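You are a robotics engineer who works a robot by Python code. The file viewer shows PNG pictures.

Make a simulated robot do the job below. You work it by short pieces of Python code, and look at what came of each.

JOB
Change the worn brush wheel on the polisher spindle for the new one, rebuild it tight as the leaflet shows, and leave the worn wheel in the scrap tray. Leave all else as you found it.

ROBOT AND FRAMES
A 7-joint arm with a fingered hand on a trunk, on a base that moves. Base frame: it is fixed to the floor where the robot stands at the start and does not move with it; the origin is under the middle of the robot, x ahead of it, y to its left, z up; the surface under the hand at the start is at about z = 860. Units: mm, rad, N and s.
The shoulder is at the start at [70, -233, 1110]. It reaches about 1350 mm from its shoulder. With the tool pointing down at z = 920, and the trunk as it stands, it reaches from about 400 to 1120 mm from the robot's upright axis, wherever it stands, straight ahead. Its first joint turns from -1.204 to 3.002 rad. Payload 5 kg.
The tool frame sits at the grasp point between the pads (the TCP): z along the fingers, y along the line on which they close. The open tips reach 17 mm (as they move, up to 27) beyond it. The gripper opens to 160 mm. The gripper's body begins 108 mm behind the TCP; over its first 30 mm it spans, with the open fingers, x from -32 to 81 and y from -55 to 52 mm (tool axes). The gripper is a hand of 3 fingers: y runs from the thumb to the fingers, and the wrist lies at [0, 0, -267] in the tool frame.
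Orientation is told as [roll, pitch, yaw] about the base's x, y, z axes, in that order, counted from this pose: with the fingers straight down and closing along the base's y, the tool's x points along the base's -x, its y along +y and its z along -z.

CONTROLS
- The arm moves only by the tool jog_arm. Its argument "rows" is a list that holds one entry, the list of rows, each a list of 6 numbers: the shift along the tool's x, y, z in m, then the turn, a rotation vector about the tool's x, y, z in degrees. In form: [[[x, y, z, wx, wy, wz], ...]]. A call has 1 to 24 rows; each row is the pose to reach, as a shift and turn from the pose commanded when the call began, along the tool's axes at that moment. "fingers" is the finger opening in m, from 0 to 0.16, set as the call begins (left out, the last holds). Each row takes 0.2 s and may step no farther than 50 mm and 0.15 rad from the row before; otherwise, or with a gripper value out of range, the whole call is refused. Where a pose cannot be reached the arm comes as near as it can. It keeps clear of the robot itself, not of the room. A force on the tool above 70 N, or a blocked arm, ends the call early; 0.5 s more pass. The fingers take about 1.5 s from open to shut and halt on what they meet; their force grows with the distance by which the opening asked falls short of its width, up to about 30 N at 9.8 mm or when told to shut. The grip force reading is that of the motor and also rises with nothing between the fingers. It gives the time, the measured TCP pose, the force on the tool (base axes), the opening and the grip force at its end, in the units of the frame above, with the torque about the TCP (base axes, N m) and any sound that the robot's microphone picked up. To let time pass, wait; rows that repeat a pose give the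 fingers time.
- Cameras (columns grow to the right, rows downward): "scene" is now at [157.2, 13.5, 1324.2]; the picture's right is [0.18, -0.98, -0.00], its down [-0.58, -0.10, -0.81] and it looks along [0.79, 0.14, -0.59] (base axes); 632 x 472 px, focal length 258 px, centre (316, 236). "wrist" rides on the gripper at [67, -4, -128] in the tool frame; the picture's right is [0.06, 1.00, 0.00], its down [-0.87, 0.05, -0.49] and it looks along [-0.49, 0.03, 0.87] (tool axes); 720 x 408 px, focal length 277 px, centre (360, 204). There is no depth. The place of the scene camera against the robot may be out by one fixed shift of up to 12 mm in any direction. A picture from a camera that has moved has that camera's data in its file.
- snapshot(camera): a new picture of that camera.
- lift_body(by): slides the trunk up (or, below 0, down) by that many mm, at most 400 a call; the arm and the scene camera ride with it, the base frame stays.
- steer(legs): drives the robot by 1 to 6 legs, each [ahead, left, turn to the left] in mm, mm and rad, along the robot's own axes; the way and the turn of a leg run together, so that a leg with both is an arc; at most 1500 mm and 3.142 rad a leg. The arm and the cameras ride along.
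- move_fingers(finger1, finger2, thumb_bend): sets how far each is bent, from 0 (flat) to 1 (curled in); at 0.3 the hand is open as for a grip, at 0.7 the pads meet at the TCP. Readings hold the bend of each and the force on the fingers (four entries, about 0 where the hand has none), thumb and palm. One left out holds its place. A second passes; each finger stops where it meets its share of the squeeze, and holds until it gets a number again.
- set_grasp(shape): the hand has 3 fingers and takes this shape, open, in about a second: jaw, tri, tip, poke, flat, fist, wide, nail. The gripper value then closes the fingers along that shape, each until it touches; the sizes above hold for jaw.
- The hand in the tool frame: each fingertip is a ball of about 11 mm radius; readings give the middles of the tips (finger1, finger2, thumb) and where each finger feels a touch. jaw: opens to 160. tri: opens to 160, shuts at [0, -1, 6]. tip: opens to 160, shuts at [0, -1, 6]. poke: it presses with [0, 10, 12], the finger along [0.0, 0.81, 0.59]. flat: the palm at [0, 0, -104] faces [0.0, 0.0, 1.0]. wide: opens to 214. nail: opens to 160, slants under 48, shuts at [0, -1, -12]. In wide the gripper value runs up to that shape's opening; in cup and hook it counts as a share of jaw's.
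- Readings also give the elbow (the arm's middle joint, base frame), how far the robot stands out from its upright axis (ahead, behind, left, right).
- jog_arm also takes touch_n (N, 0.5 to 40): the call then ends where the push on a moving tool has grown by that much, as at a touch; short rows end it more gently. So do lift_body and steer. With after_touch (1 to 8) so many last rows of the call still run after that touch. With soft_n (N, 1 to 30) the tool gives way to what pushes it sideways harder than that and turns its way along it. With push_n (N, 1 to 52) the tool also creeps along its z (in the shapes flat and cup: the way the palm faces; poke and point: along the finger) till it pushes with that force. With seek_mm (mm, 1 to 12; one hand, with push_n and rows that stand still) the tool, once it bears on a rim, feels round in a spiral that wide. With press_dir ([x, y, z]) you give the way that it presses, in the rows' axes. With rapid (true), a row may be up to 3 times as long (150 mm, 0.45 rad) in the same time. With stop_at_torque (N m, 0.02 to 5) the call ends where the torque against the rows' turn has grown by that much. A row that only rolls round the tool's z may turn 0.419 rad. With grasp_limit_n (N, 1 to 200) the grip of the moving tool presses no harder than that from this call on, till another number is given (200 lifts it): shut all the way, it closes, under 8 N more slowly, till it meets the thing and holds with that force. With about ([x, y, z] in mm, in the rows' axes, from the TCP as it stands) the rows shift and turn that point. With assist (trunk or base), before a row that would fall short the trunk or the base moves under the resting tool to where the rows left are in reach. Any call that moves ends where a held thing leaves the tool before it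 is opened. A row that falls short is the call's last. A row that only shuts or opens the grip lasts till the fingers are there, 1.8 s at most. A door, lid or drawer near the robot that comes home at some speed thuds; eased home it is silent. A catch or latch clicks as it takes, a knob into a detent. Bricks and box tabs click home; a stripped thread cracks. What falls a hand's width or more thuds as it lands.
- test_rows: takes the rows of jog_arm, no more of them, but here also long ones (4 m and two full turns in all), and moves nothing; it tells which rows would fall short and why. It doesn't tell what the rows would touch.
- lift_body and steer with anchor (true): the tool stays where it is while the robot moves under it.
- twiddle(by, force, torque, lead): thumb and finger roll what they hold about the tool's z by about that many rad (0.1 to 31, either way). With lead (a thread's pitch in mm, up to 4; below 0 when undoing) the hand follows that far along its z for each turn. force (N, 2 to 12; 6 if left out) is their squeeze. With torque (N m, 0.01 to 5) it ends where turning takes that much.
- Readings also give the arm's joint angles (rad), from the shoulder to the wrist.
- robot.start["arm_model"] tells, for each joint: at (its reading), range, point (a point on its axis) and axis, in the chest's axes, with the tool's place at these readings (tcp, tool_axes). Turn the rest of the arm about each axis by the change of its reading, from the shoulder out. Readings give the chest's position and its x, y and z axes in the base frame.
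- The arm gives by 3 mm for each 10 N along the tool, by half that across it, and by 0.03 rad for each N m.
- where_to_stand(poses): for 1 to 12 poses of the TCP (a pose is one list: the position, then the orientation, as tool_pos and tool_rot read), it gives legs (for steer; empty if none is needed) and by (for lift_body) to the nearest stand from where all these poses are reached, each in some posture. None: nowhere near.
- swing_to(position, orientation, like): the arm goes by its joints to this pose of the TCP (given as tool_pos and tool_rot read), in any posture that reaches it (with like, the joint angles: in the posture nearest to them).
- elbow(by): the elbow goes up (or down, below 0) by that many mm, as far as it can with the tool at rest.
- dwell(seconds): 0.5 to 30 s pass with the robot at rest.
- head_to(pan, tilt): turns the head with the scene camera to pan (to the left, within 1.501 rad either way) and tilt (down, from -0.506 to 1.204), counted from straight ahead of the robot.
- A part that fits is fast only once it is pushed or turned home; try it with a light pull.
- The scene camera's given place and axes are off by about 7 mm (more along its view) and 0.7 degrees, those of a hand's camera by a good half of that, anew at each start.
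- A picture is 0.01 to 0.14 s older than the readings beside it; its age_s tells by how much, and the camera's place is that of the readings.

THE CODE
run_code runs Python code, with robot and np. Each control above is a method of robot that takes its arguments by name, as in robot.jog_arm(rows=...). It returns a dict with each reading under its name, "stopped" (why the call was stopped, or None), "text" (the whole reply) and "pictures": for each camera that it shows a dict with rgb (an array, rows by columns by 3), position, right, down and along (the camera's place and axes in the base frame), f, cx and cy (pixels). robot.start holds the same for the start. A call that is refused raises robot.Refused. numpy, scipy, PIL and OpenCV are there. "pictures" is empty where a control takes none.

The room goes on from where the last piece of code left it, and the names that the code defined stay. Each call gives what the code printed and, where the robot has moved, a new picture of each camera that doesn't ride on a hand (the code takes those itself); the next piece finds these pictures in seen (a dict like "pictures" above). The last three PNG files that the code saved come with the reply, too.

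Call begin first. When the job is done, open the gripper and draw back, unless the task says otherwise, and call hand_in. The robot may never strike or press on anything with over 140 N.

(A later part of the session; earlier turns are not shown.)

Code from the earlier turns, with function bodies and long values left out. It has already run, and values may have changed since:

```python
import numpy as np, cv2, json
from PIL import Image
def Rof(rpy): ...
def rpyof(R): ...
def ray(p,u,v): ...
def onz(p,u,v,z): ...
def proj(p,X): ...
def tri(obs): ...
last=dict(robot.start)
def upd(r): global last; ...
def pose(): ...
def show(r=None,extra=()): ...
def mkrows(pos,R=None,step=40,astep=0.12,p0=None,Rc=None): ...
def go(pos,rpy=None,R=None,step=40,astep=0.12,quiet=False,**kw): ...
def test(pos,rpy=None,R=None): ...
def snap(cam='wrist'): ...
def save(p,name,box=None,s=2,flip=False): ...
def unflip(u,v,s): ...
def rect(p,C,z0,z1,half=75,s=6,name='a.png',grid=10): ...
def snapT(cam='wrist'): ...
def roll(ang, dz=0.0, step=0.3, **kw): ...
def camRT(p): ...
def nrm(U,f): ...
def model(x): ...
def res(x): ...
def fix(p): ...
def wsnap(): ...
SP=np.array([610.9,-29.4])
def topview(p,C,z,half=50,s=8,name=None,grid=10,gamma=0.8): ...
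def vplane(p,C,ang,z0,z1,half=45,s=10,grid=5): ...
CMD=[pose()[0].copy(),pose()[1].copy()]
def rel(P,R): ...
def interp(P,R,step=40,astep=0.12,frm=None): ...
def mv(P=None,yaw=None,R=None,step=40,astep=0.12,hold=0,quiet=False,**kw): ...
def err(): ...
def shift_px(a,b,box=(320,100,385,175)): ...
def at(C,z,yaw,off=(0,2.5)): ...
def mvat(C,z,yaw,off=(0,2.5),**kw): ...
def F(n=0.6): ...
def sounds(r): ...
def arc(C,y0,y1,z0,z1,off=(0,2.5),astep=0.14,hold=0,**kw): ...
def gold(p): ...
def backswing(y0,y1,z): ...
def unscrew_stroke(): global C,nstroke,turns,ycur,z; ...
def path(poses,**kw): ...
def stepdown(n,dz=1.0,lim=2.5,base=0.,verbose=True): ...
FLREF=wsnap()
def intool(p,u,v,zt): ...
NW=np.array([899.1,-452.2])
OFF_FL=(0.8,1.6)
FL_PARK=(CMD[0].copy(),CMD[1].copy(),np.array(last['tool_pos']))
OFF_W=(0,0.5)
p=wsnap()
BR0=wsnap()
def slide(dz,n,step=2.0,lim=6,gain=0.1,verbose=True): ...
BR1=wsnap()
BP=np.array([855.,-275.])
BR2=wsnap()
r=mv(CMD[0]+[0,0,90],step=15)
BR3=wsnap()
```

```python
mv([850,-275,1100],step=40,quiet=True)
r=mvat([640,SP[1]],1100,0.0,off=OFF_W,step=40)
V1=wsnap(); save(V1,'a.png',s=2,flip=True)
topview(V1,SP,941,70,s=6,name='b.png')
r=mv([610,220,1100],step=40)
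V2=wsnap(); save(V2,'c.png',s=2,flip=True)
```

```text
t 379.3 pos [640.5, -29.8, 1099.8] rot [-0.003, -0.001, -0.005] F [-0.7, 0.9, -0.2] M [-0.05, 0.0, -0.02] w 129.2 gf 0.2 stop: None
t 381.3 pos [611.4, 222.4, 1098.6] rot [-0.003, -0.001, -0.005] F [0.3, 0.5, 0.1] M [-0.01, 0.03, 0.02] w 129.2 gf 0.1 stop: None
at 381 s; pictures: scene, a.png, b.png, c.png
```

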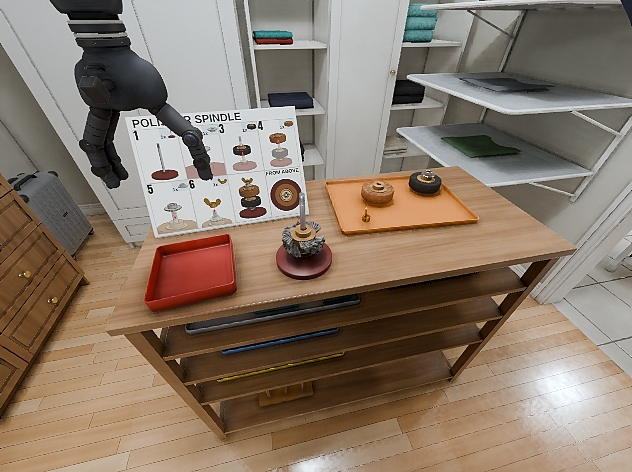

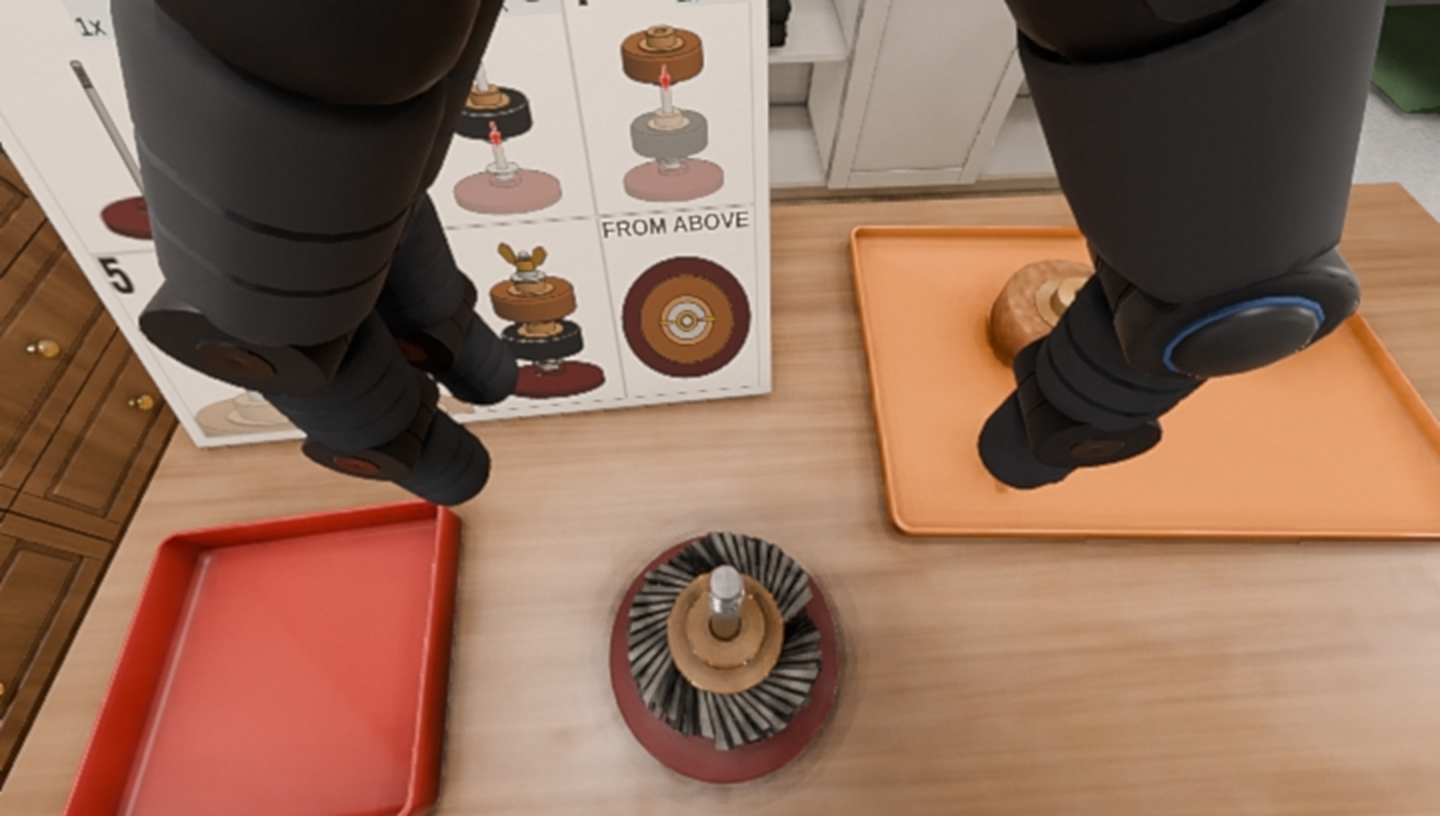

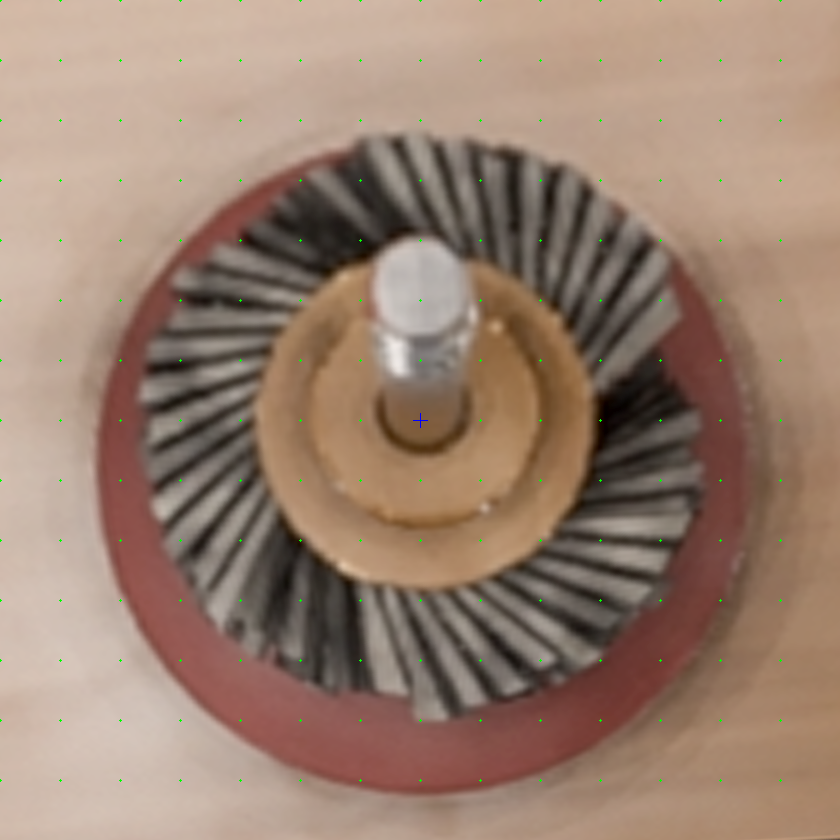

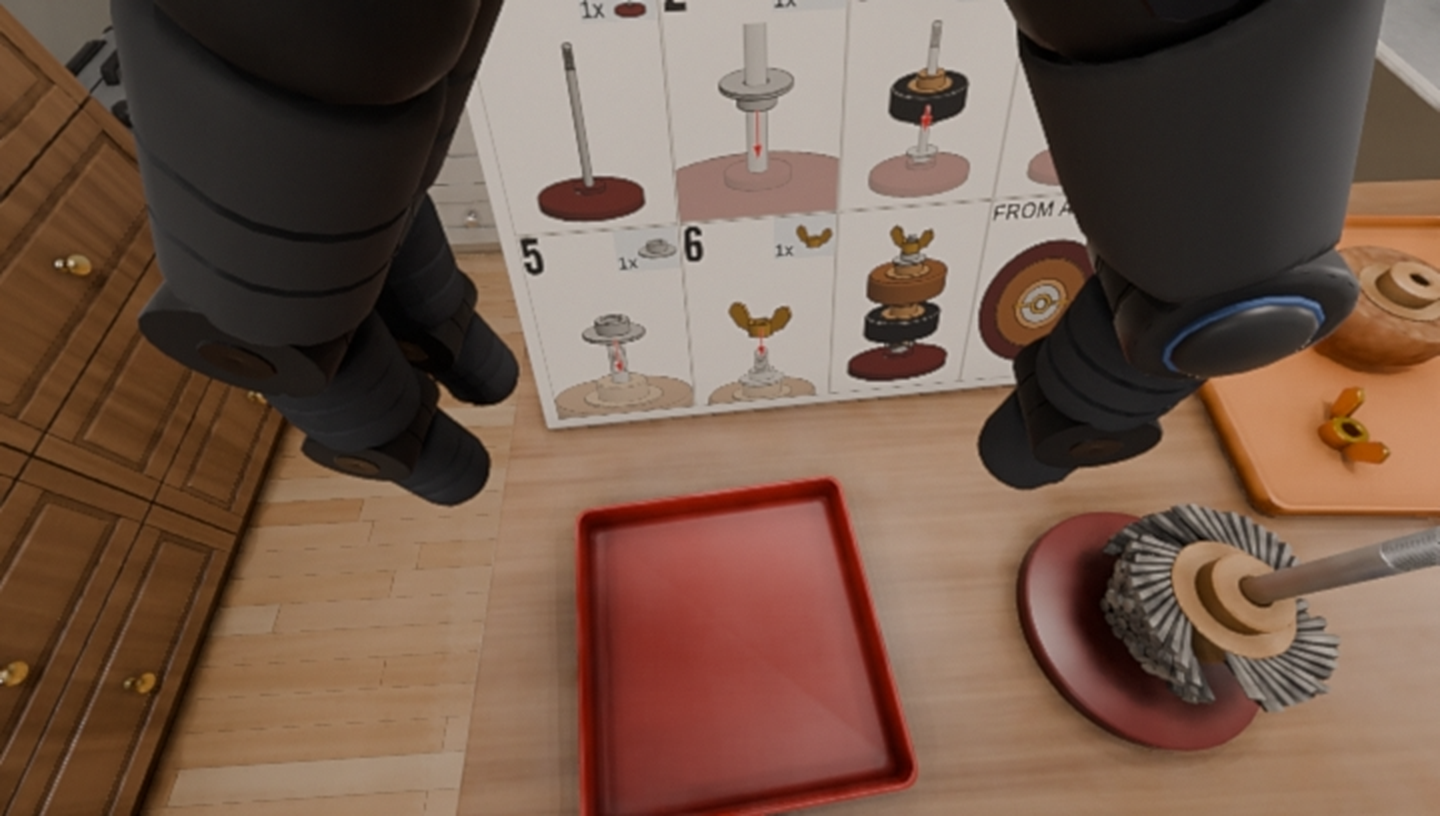

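```python
cs=[onz(V2,720-u/2,408-v/2,890) for u,v in ((577,513),(836,477),(917,783))]
print(np.round(cs,0)); RC=((cs[0]+cs[2])/2)[:2]; print(RC)
YW=-0.35
r=mvat(SP,1100,YW,off=OFF_W,step=40)
r=mvat(SP,965,YW,off=OFF_W,step=20)
r=mvat(SP,943,YW,off=OFF_W,step=2,touch_n=2.5)
print(err(),r['finger forces'])
p=wsnap(); save(p,'a.png',s=2)
```

```text
[[652. 318. 890.]
 [686. 153. 890.]
 [521. 120. 890.]]
[586.60091554 218.86544257]
t 383.2 pos [611.3, -30.6, 1098.3] rot [0.004, 0.002, -0.352] F [-0.8, 0.2, -0.2] M [0.03, 0.05, -0.02] w 129.2 gf 0.1 stop: None
t 385.6 pos [609.9, -30.6, 964.1] rot [0.0, 0.0, -0.352] F [-0.6, 0.1, -0.3] M [-0.02, 0.01, 0.01] w 129.2 gf 0.0 stop: None
t 388.2 pos [612.2, -31.5, 941.3] rot [0.0, 0.0, -0.35] F [-0.1, 0.2, -0.4] M [-0.01, -0.02, 0.01] w 129.2 gf 0.0 stop: None
[ 1.47144890e+00 -1.63031364e+00 -1.70000000e+00  2.40741243e-32
 -1.50463277e-33  0.00000000e+00] [0.0, 0.1, 0.0, 0.0, 0.1, 0.1]
at 388 s; pictures: scene, a.png
```

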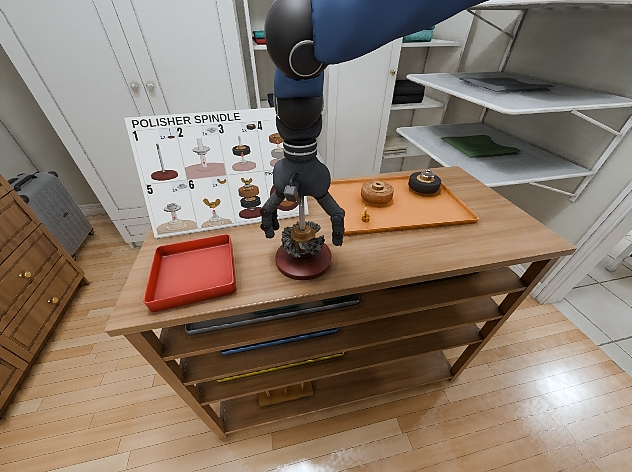

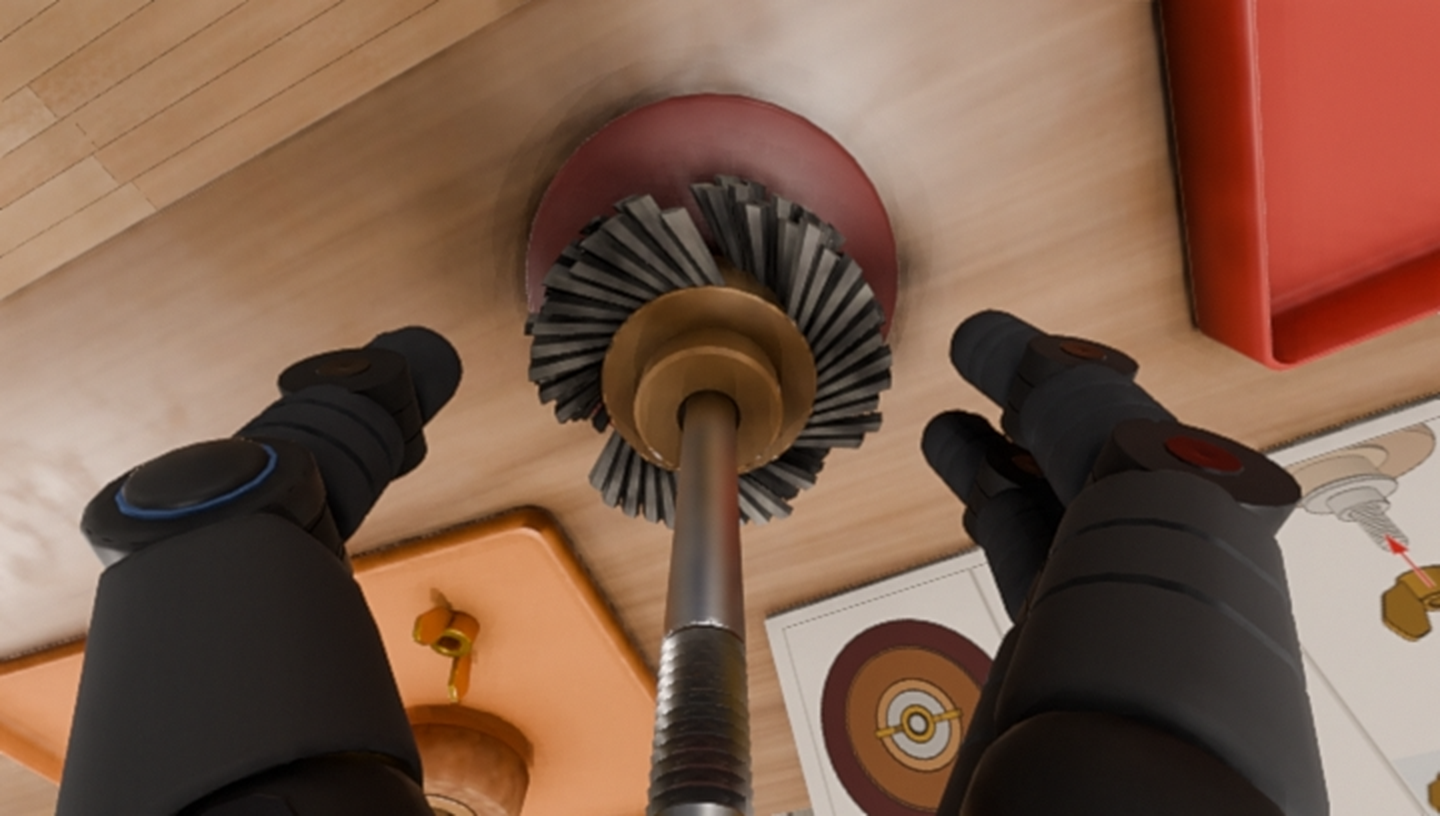

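```python
r=mv(fingers=0.0,grasp_limit_n=15,hold=3)
print(r.get('touch'),r['finger forces'],r['fingertips'],r.get('mean force'))
WO0=wsnap()
r=slide(12,2)
print(r.get('touch'),r['finger forces'])
WO1=wsnap()
Image.fromarray(np.hstack([cv2.resize(q['rgb'][50:300,230:490],None,fx=3,fy=3,interpolation=cv2.INTER_CUBIC) for q in (WO0,WO1)])).save('a.png')
```

```text
t 390.8 pos [610.8, -29.7, 941.7] rot [-0.001, 0.0, -0.35] F [1.1, 1.3, 1.2] M [0.0, 0.01, 0.0] w 90.6 gf 15.3 stop: None
[[13.2, 48.8, 6.8], [-11.9, 48.1, 5.7], [0.0, -48.3, 5.2]] [7.6, 7.2, 0.0, 0.0, 13.3, 0.0] [[14.8, 57.2, 5.0], [-14.5, 56.1, 6.1], [0.9, -56.5, 4.9]] [0.23, 0.46, -0.16]
949.0 [612.7, -30.0, 947.8] [ 0.21  1.03 -1.49] [-0.01, 0.02, 0.03] 90.5 []
955.0 [611.3, -30.7, 954.2] [ 1.55  1.85 -1.63] [-0.03, 0.01, 0.0] 90.5 []
[[13.0, 49.9, 6.8], [-11.6, 49.7, 6.0], [0.2, -47.4, 5.1]] [8.0, 7.9, 0.1, 0.0, 13.5, 0.0]
at 394 s; pictures: scene, a.png
```

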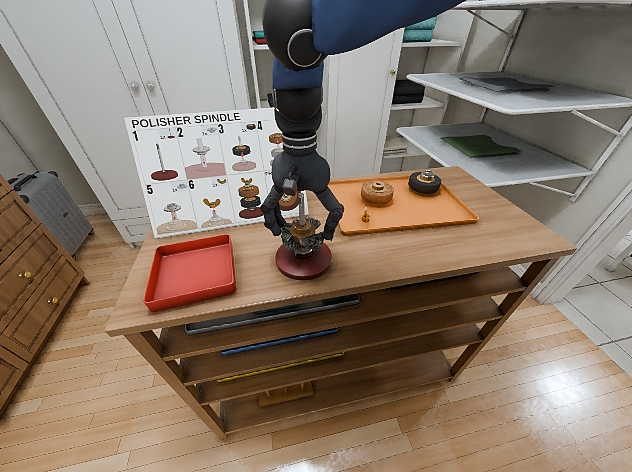

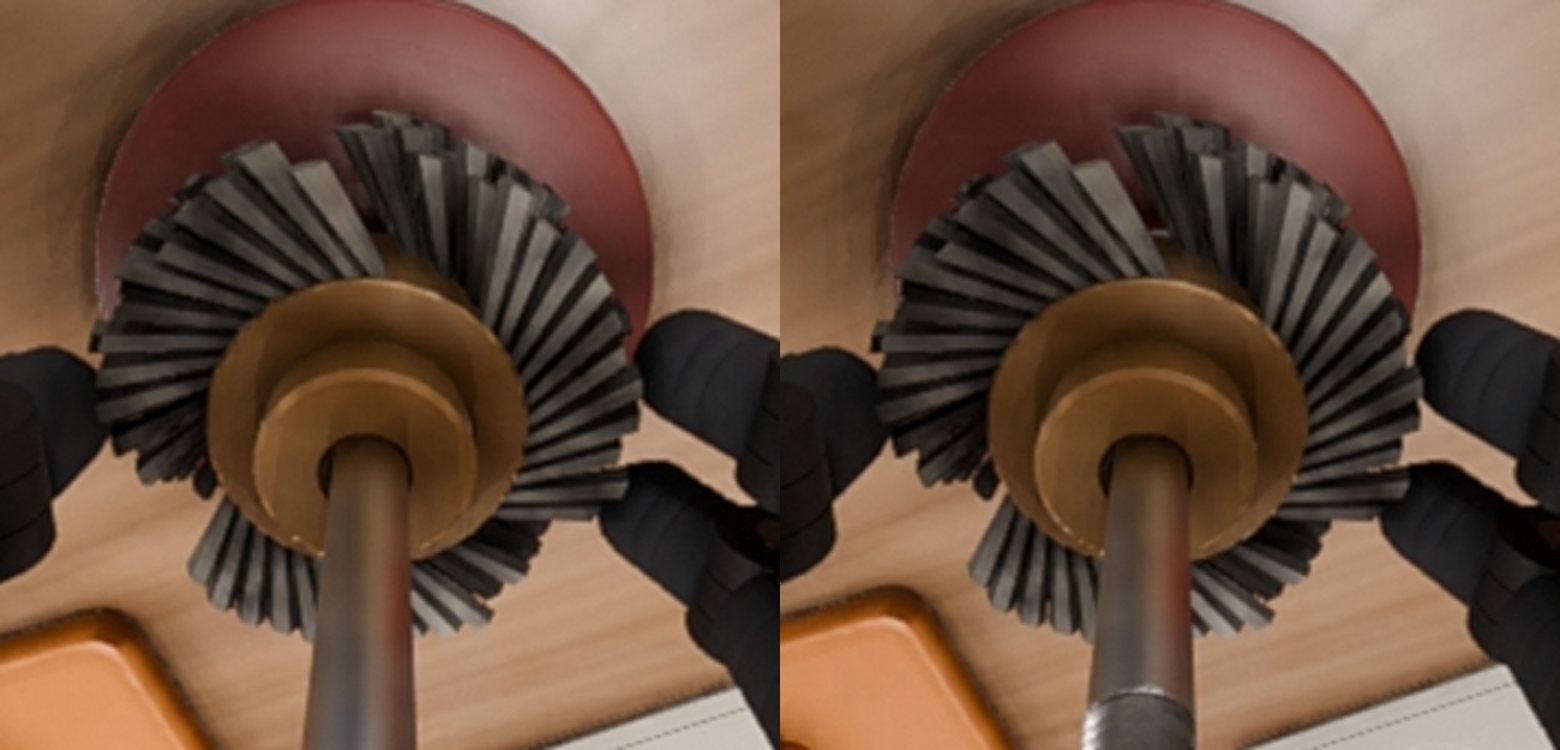

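```python
r=slide(144,8,step=3)
assert not r['stopped']
r=mv(CMD[0]+[0,0,25],step=10)
WO2=wsnap(); save(WO2,'a.png',box=(200,30,520,330),s=3)
```

```text
973.0 [612.3, -28.7, 971.6] [ 0.09 -0.06 -1.28] [0.01, -0.05, 0.02] 90.5 []
991.0 [612.0, -29.7, 989.9] [ 0.7   0.47 -0.8 ] [-0.02, 0.02, -0.02] 90.5 []
1009.0 [611.2, -29.7, 1007.9] [-0.03  0.28 -1.35] [0.01, -0.01, -0.02] 90.2 []
1027.0 [611.7, -29.7, 1026.4] [ 0.13 -0.05 -0.9 ] [0.02, 0.01, 0.03] 90.2 []
1045.0 [611.4, -30.3, 1044.5] [-0.14  0.26 -1.06] [0.0, 0.01, -0.01] 90.2 []
1063.0 [611.5, -29.8, 1062.7] [ 0.73  0.58 -1.12] [0.02, 0.01, 0.0] 90.2 []
1081.0 [612.0, -29.8, 1081.3] [-0.26  0.2  -0.49] [-0.01, -0.02, 0.0] 90.2 []
1099.0 [611.9, -28.7, 1098.2] [-0.01  0.32 -1.23] [0.01, -0.03, 0.02] 90.2 []
t 409.6 pos [612.0, -28.6, 1122.1] rot [0.0, 0.0, -0.35] F [-0.8, -0.3, -1.2] M [0.0, 0.0, -0.01] w 90.2 gf 15.6 stop: None
at 410 s; pictures: scene, a.png
```

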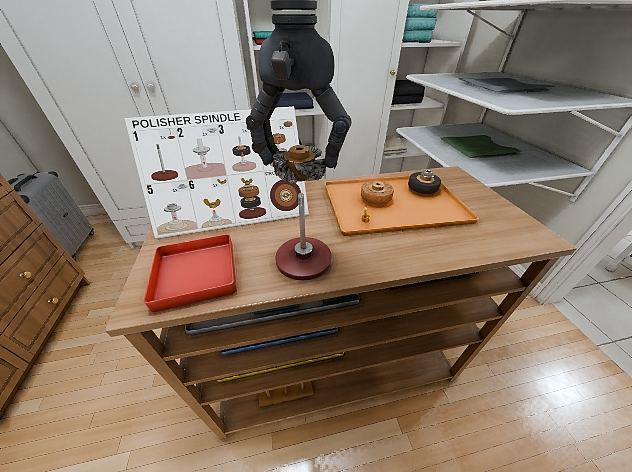

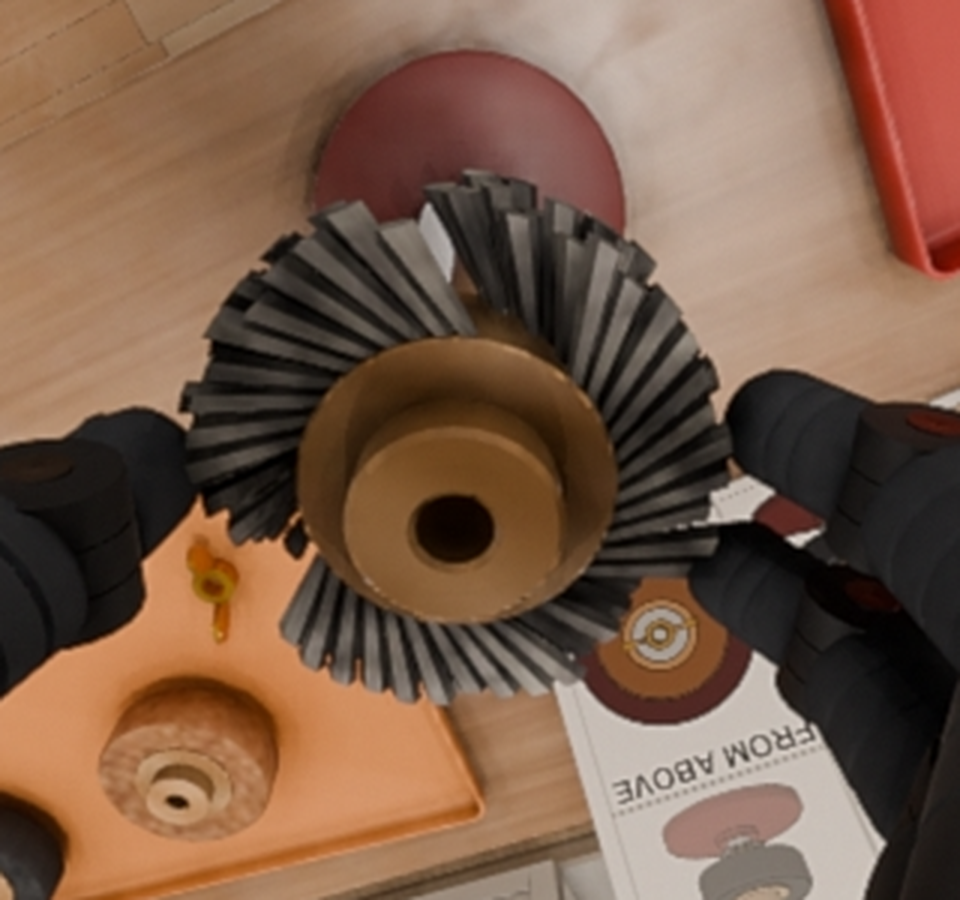

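```python
r=mvat(RC,1120,YW,off=OFF_W,step=25)
r=mvat(RC,925,YW,off=OFF_W,step=25)
r=mvat(RC,898,YW,off=OFF_W,step=1.3,touch_n=2.5)
stepdown(4,0.6,0.3)
WO_PARK=(CMD[0].copy(),np.array(last['tool_pos']))
r=mv(fingers=0.10,hold=2); print(sounds(r))
r=mv(fingers=0.112,hold=1)
r=mv(CMD[0]+[0,0,80],step=12)
WO3=wsnap(); save(WO3,'a.png',s=2)
```

```text
t 412.0 pos [585.0, 220.0, 1118.7] rot [-0.005, -0.002, -0.353] F [-0.2, 0.2, -1.4] M [0.0, 0.03, -0.02] w 90.1 gf 14.8 stop: None
t 414.1 pos [587.8, 218.6, 924.1] rot [-0.001, -0.001, -0.35] F [0.0, -0.1, -0.7] M [-0.02, 0.02, 0.0] w 90.1 gf 14.7 stop: None
t 417.7 pos [587.1, 218.8, 906.8] rot [-0.001, -0.001, -0.352] F [-0.4, -0.6, -0.1] M [-0.02, 0.01, -0.01] w 90.1 gf 15.0 stop: stopped in row 15: the force on the tool changed by as much as was asked; the commanded pose now lies on the row's line, as far along as the tool got
906.2 [587.1, 218.8, 906.8] [-0.01, 0.14, 0.65] [-0.01, 0.01, -0.02]
t 419.7 pos [587.0, 218.8, 907.0] rot [-0.001, -0.001, -0.352] F [-0.2, -0.2, -0.8] M [0.01, 0.0, -0.04] w 98.9 gf 0.1 stop: None
[]
t 425.1 pos [587.0, 218.8, 907.0] rot [-0.001, -0.001, -0.352] F [0.1, -0.5, 0.6] M [0.01, 0.0, 0.02] w 106.6 gf 0.1 stop: None
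t 426.9 pos [587.7, 218.8, 986.3] rot [-0.001, -0.001, -0.352] F [0.3, 0.0, -0.3] M [-0.02, -0.02, -0.01] w 106.6 gf 0.0 stop: None
at 427 s; pictures: scene, a.png
```

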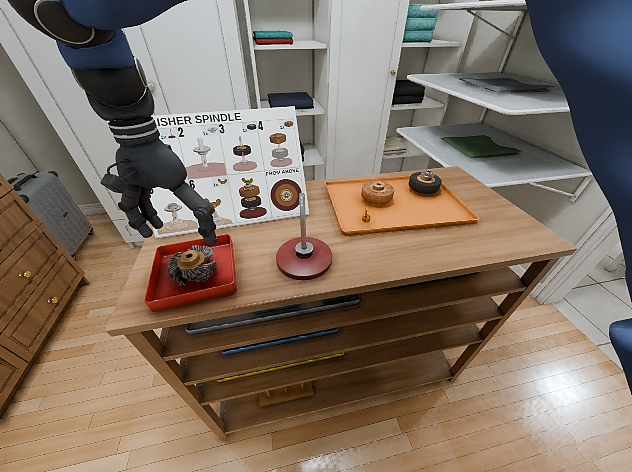

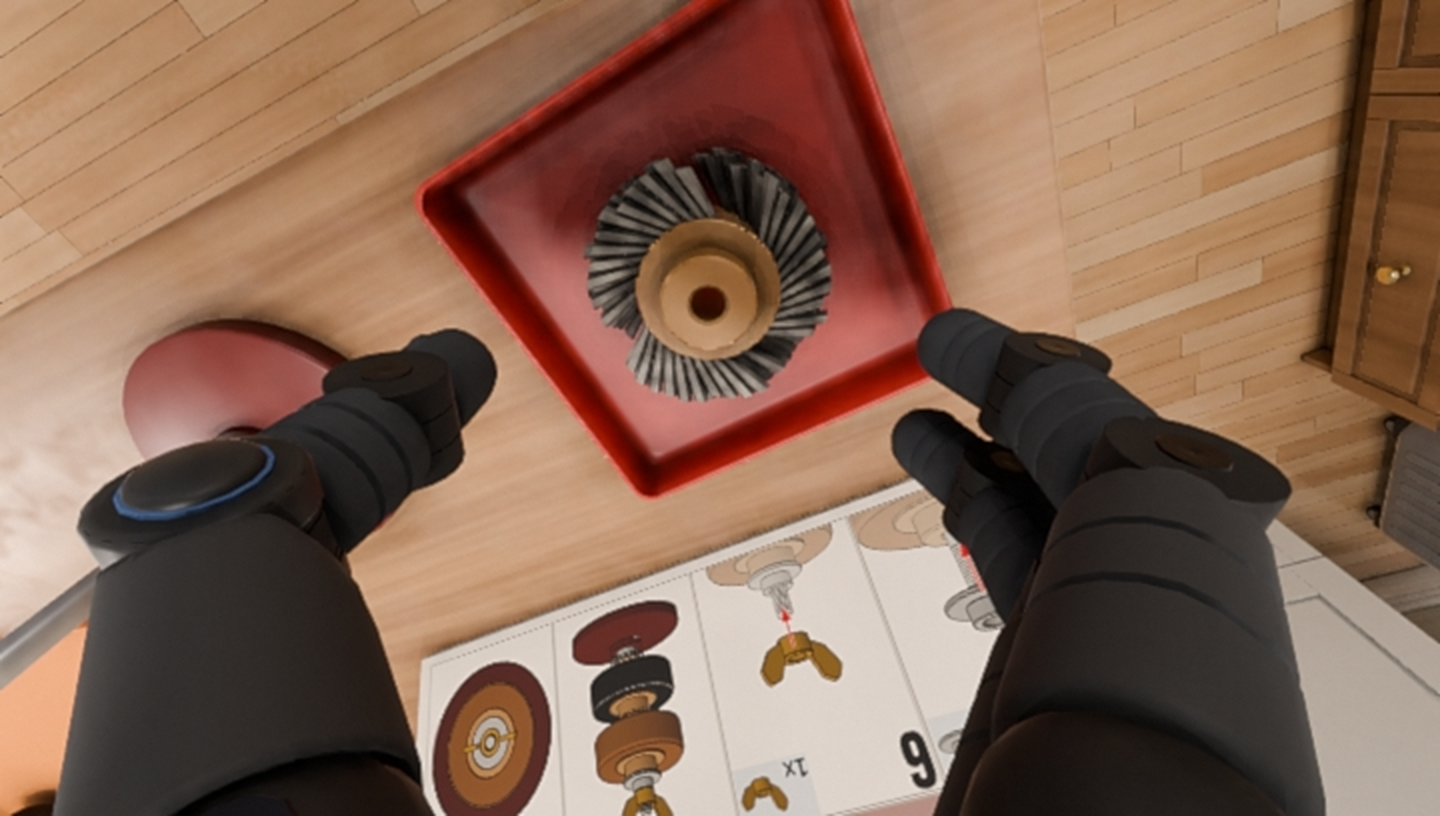

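```python
WH=onz(WO3,708/2,304/2,920)[:2]; print('worn hub',WH)
mv([CMD[0][0],CMD[0][1],1110],step=40,quiet=True)
mv([640,-100,1110],yaw=0,step=40,fingers=0.056,quiet=True)
P=FL_PARK[0]
mv([P[0],P[1],1050],step=40,quiet=True)
r=mv([P[0],P[1],960],step=25)
p=wsnap()
Image.fromarray(topview(p,NW,931.5,40,s=9)).save('a.png')
print(P,err())
```

```text
worn hub [585.10100611 218.23302794]
t 434.8 pos [900.7, -454.5, 963.2] rot [-0.006, 0.002, -0.001] F [-0.2, -0.7, 0.2] M [-0.01, -0.05, 0.0] w 57.2 gf 0.1 stop: None
[ 901.34       -454.52        924.08409091] [-0.64        0.02        3.2        -5.9989975   2.00299383 -0.99399667]
at 435 s; pictures: scene, a.png
```

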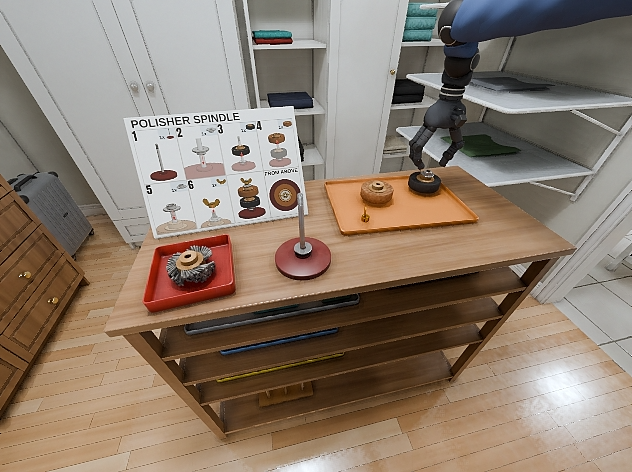

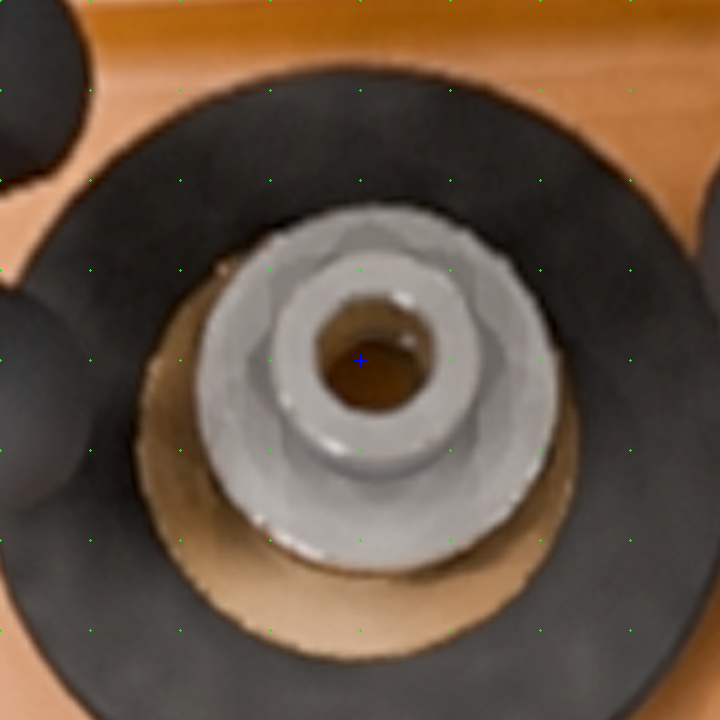

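```python
r=mv([901.0,-455.3,928],step=4,touch_n=2.5)
e=err()
r=mv([901.0,-455.3,925-0.8*e[2]],step=1,touch_n=2.5)
p=wsnap()
def sbs(ps,box,s,name,marks=()):
    ims=[]
    for q in ps:
        im=cv2.resize(q['rgb'][box[1]:box[3],box[0]:box[2]],None,fx=s,fy=s,interpolation=cv2.INTER_CUBIC)
        for (u,v) in marks: cv2.drawMarker(im,(int((u-box[0])*s),int((v-box[1])*s)),(0,255,0),cv2.MARKER_CROSS,12,1)
        ims.append(im)
    Image.fromarray(np.hstack(ims)).save(name)
sbs([FLREF,p],(290,120,430,260),5.5,'a.png',[(356,202)])
```

```text
t 437.6 pos [900.2, -456.1, 929.7] rot [-0.006, 0.002, -0.001] F [-0.8, 0.8, 0.0] M [-0.04, 0.01, 0.01] w 57.2 gf 0.0 stop: None
t 439.0 pos [899.5, -455.6, 926.9] rot [-0.006, 0.004, -0.001] F [0.8, -0.2, 0.2] M [0.01, 0.02, -0.04] w 57.2 gf 0.1 stop: None
at 439 s; pictures: scene, a.png
```

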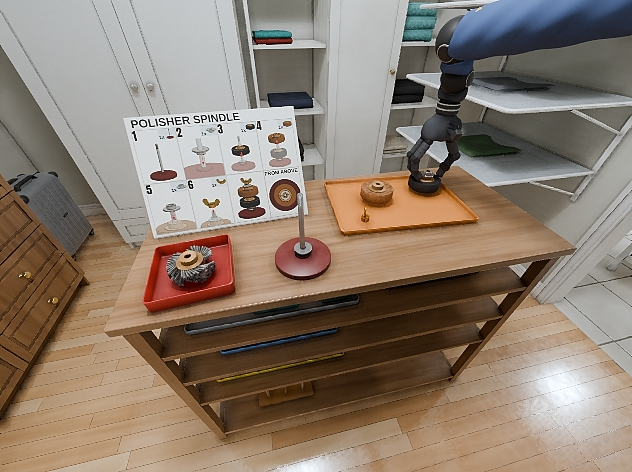

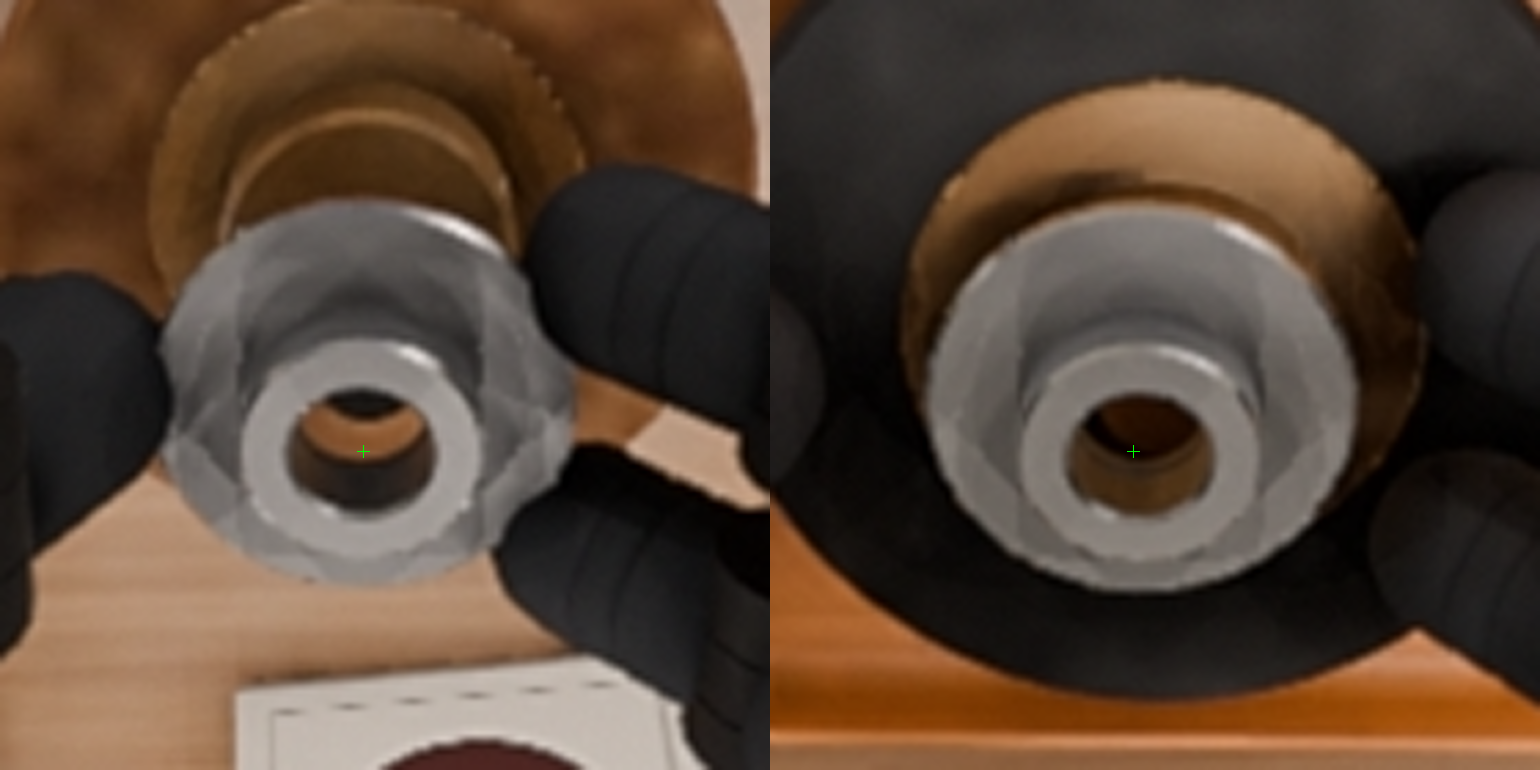

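```python
r=mv(fingers=0.0,grasp_limit_n=8,hold=3)
print(r.get('touch'),r['finger forces'],r['fingertips'],r.get('mean force'))
r=mv(CMD[0]+[0,0,5],step=1.5,hold=2,grasp_limit_n=10)
print(r.get('touch'),r['finger forces'],r['fingertips'],r.get('mean force'))
p=wsnap(); sbs([FLREF,p],(290,120,430,260),5.5,'a.png',[(356,202)])
```

```text
t 441.5 pos [899.4, -455.6, 927.0] rot [-0.006, 0.002, -0.001] F [0.4, 0.5, -0.1] M [-0.03, -0.03, 0.01] w 34.6 gf 6.7 stop: None
[[11.2, 20.1, 6.2], [-11.4, 19.1, 6.0], [-0.3, -17.3, 3.3]] [2.4, 3.2, 0.0, 0.0, 4.9, 0.0] [[14.9, 27.3, 6.8], [-15.2, 27.0, 5.8], [0.0, -28.5, 3.9]] [0.03, -0.08, -0.01]
t 442.9 pos [900.9, -455.5, 930.3] rot [-0.006, 0.004, -0.001] F [0.2, -0.5, -1.2] M [0.01, 0.03, 0.06] w 33.7 gf 9.6 stop: None
[[11.1, 19.5, 5.4], [-11.1, 19.3, 6.3], [0.5, -18.4, 3.8]] [4.5, 4.9, 0.1, 0.0, 8.6, 0.1] [[15.1, 26.3, 6.5], [-15.2, 27.0, 5.8], [-0.4, -27.4, 4.1]] [-0.06, -0.08, -0.6]
at 443 s; pictures: scene, a.png
```

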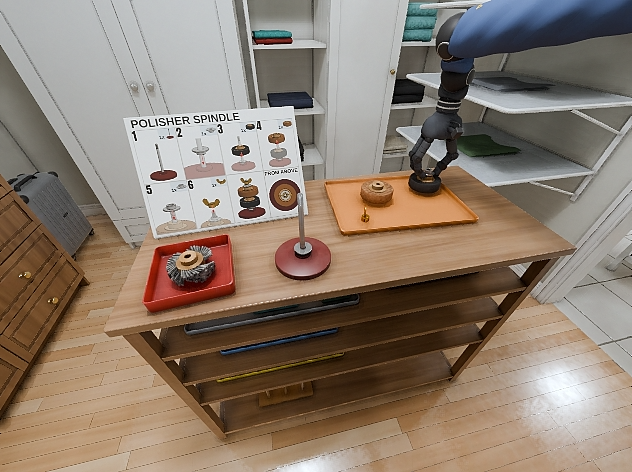

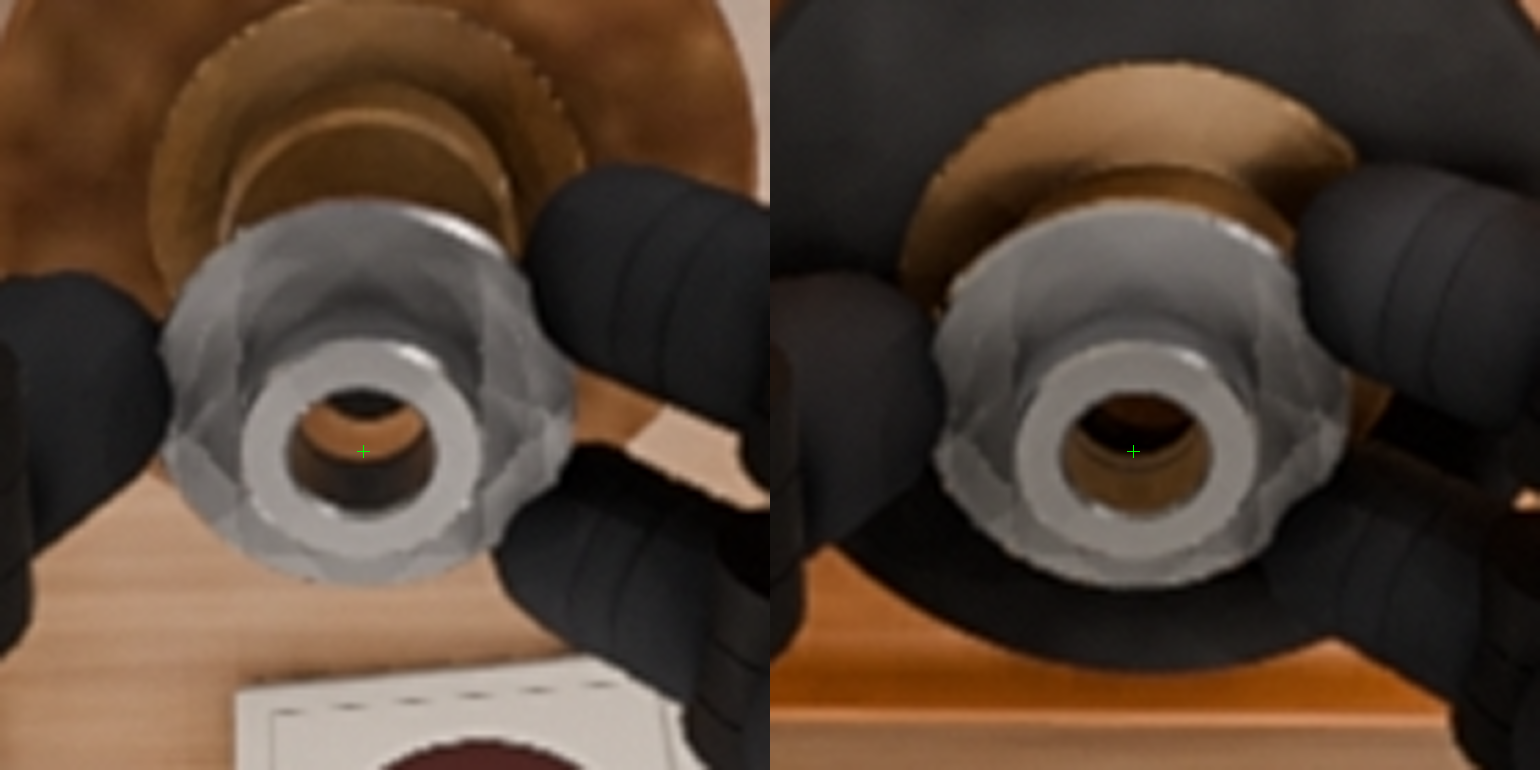

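```python
mv([CMD[0][0],CMD[0][1],1100],step=20,quiet=True)
mv([640,-100,1105],step=25,quiet=True)
r=mvat(WH,1105,0.0,off=OFF_FL,step=25)
r=mvat(WH,945,0.0,off=OFF_FL,step=20)
pa=wsnap()
r=mv([CMD[0][0],CMD[0][1],918],step=1.2,touch_n=2)
print(r['touch'],r['finger forces'])
stepdown(3,0.6,0.5)
pb=wsnap()
sbs([pa,pb],(280,100,440,260),5,'a.png')
```

```text
t 453.0 pos [585.4, 218.5, 1105.3] rot [-0.002, 0.0, -0.001] F [-0.9, 0.6, -0.8] M [-0.05, 0.01, 0.03] w 33.4 gf 9.7 stop: None
t 455.1 pos [586.2, 217.1, 945.1] rot [-0.004, 0.0, -0.001] F [0.2, 0.0, -0.8] M [0.01, -0.01, 0.0] w 33.0 gf 10.2 stop: None
t 459.2 pos [586.8, 216.7, 926.2] rot [-0.002, 0.0, -0.001] F [0.0, -0.2, 0.8] M [0.01, 0.01, 0.0] w 33.0 gf 10.0 stop: stopped in row 18: the force on the tool changed by as much as was asked; the commanded pose now lies on the row's line, as far along as the tool got
[[10.8, 19.0, 5.8], [-10.5, 18.9, 6.0], [0.1, -17.6, 3.5]] [4.2, 4.9, 0.0, 0.0, 8.2, 0.0]
925.6 [586.8, 216.8, 926.2] [-0.28, 0.35, 0.66] [0.0, 0.03, -0.01]
at 460 s; pictures: scene, a.png
```

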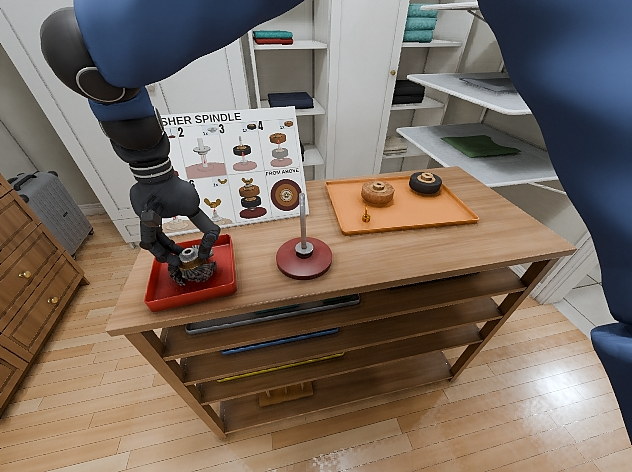

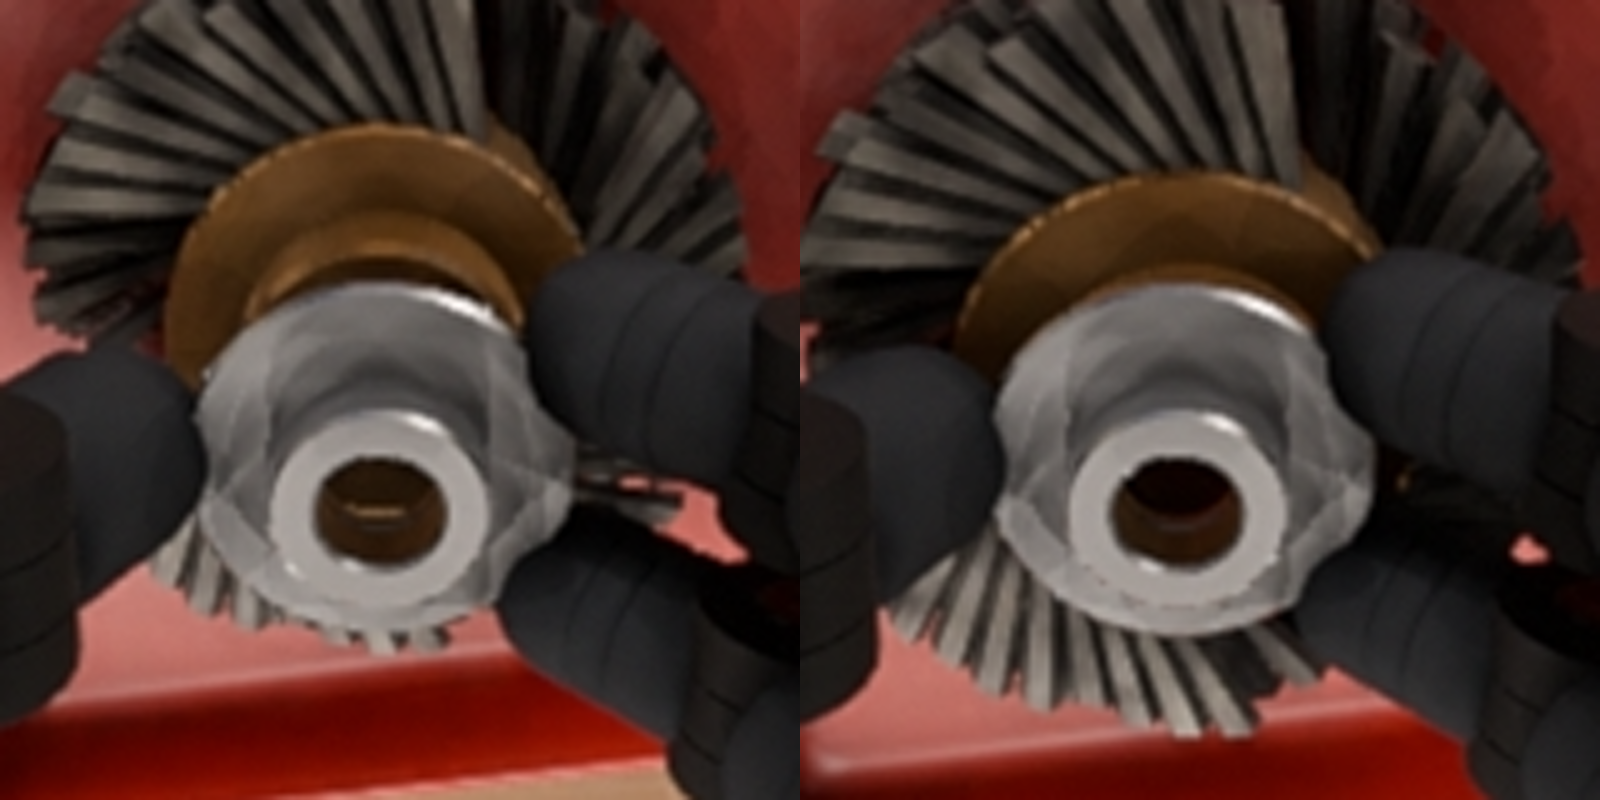

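```python
FL_PARK=(CMD[0].copy(),CMD[1].copy(),np.array(last['tool_pos']))
mv(CMD[0]+[0,0,0.6],quiet=True)
r=mv(fingers=0.052,hold=2); print(sounds(r))
r=mv(CMD[0]+[0,0,45],step=10)
FLP=wsnap(); save(FLP,'a.png',box=(240,60,480,260),s=3)
mv([CMD[0][0],CMD[0][1],1110],step=40,quiet=True)
mv([640,-100,1110],step=40,fingers=0.125,quiet=True)
OFF_W=(0.3,0.3)
mvat(NW,1050,0.0,off=OFF_W,step=40,quiet=True)
r=mvat(NW,945,0.0,off=OFF_W,step=25)
r=mvat(NW,907,0.0,off=OFF_W,step=5,touch_n=3)
e=err(); print(e)
r=mvat(NW,904.8-0.8*e[2],0.0,off=OFF_W,step=2,touch_n=3)
p=wsnap(); sbs([WO0,p],(230,50,490,300),3,'b.png',[(351.7,205)])
```

```text
t 462.1 pos [585.9, 217.4, 926.1] rot [-0.002, 0.0, -0.001] F [0.2, 0.3, 0.4] M [-0.02, -0.01, -0.01] w 51.3 gf 0.0 stop: None
[]
t 463.6 pos [586.8, 216.2, 971.0] rot [-0.002, -0.002, -0.001] F [0.2, 0.5, -0.4] M [-0.01, -0.02, -0.02] w 51.3 gf 0.1 stop: None
t 471.6 pos [899.2, -452.3, 946.4] rot [-0.004, -0.002, -0.001] F [0.1, 0.3, 0.0] M [0.02, -0.02, 0.01] w 124.5 gf 0.1 stop: None
t 474.0 pos [899.6, -453.6, 907.4] rot [-0.003, -0.001, -0.001] F [0.1, 0.1, 0.1] M [0.03, -0.01, 0.02] w 124.5 gf 0.1 stop: None
[ 0.2        -1.1         0.4        -3.0004995  -0.99849917 -1.00149917]
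t 474.8 pos [898.7, -454.9, 906.9] rot [-0.003, -0.001, -0.001] F [-0.1, 0.2, 0.4] M [-0.04, -0.02, 0.01] w 124.5 gf 0.1 stop: None
at 475 s; pictures: scene, a.png, b.png
```

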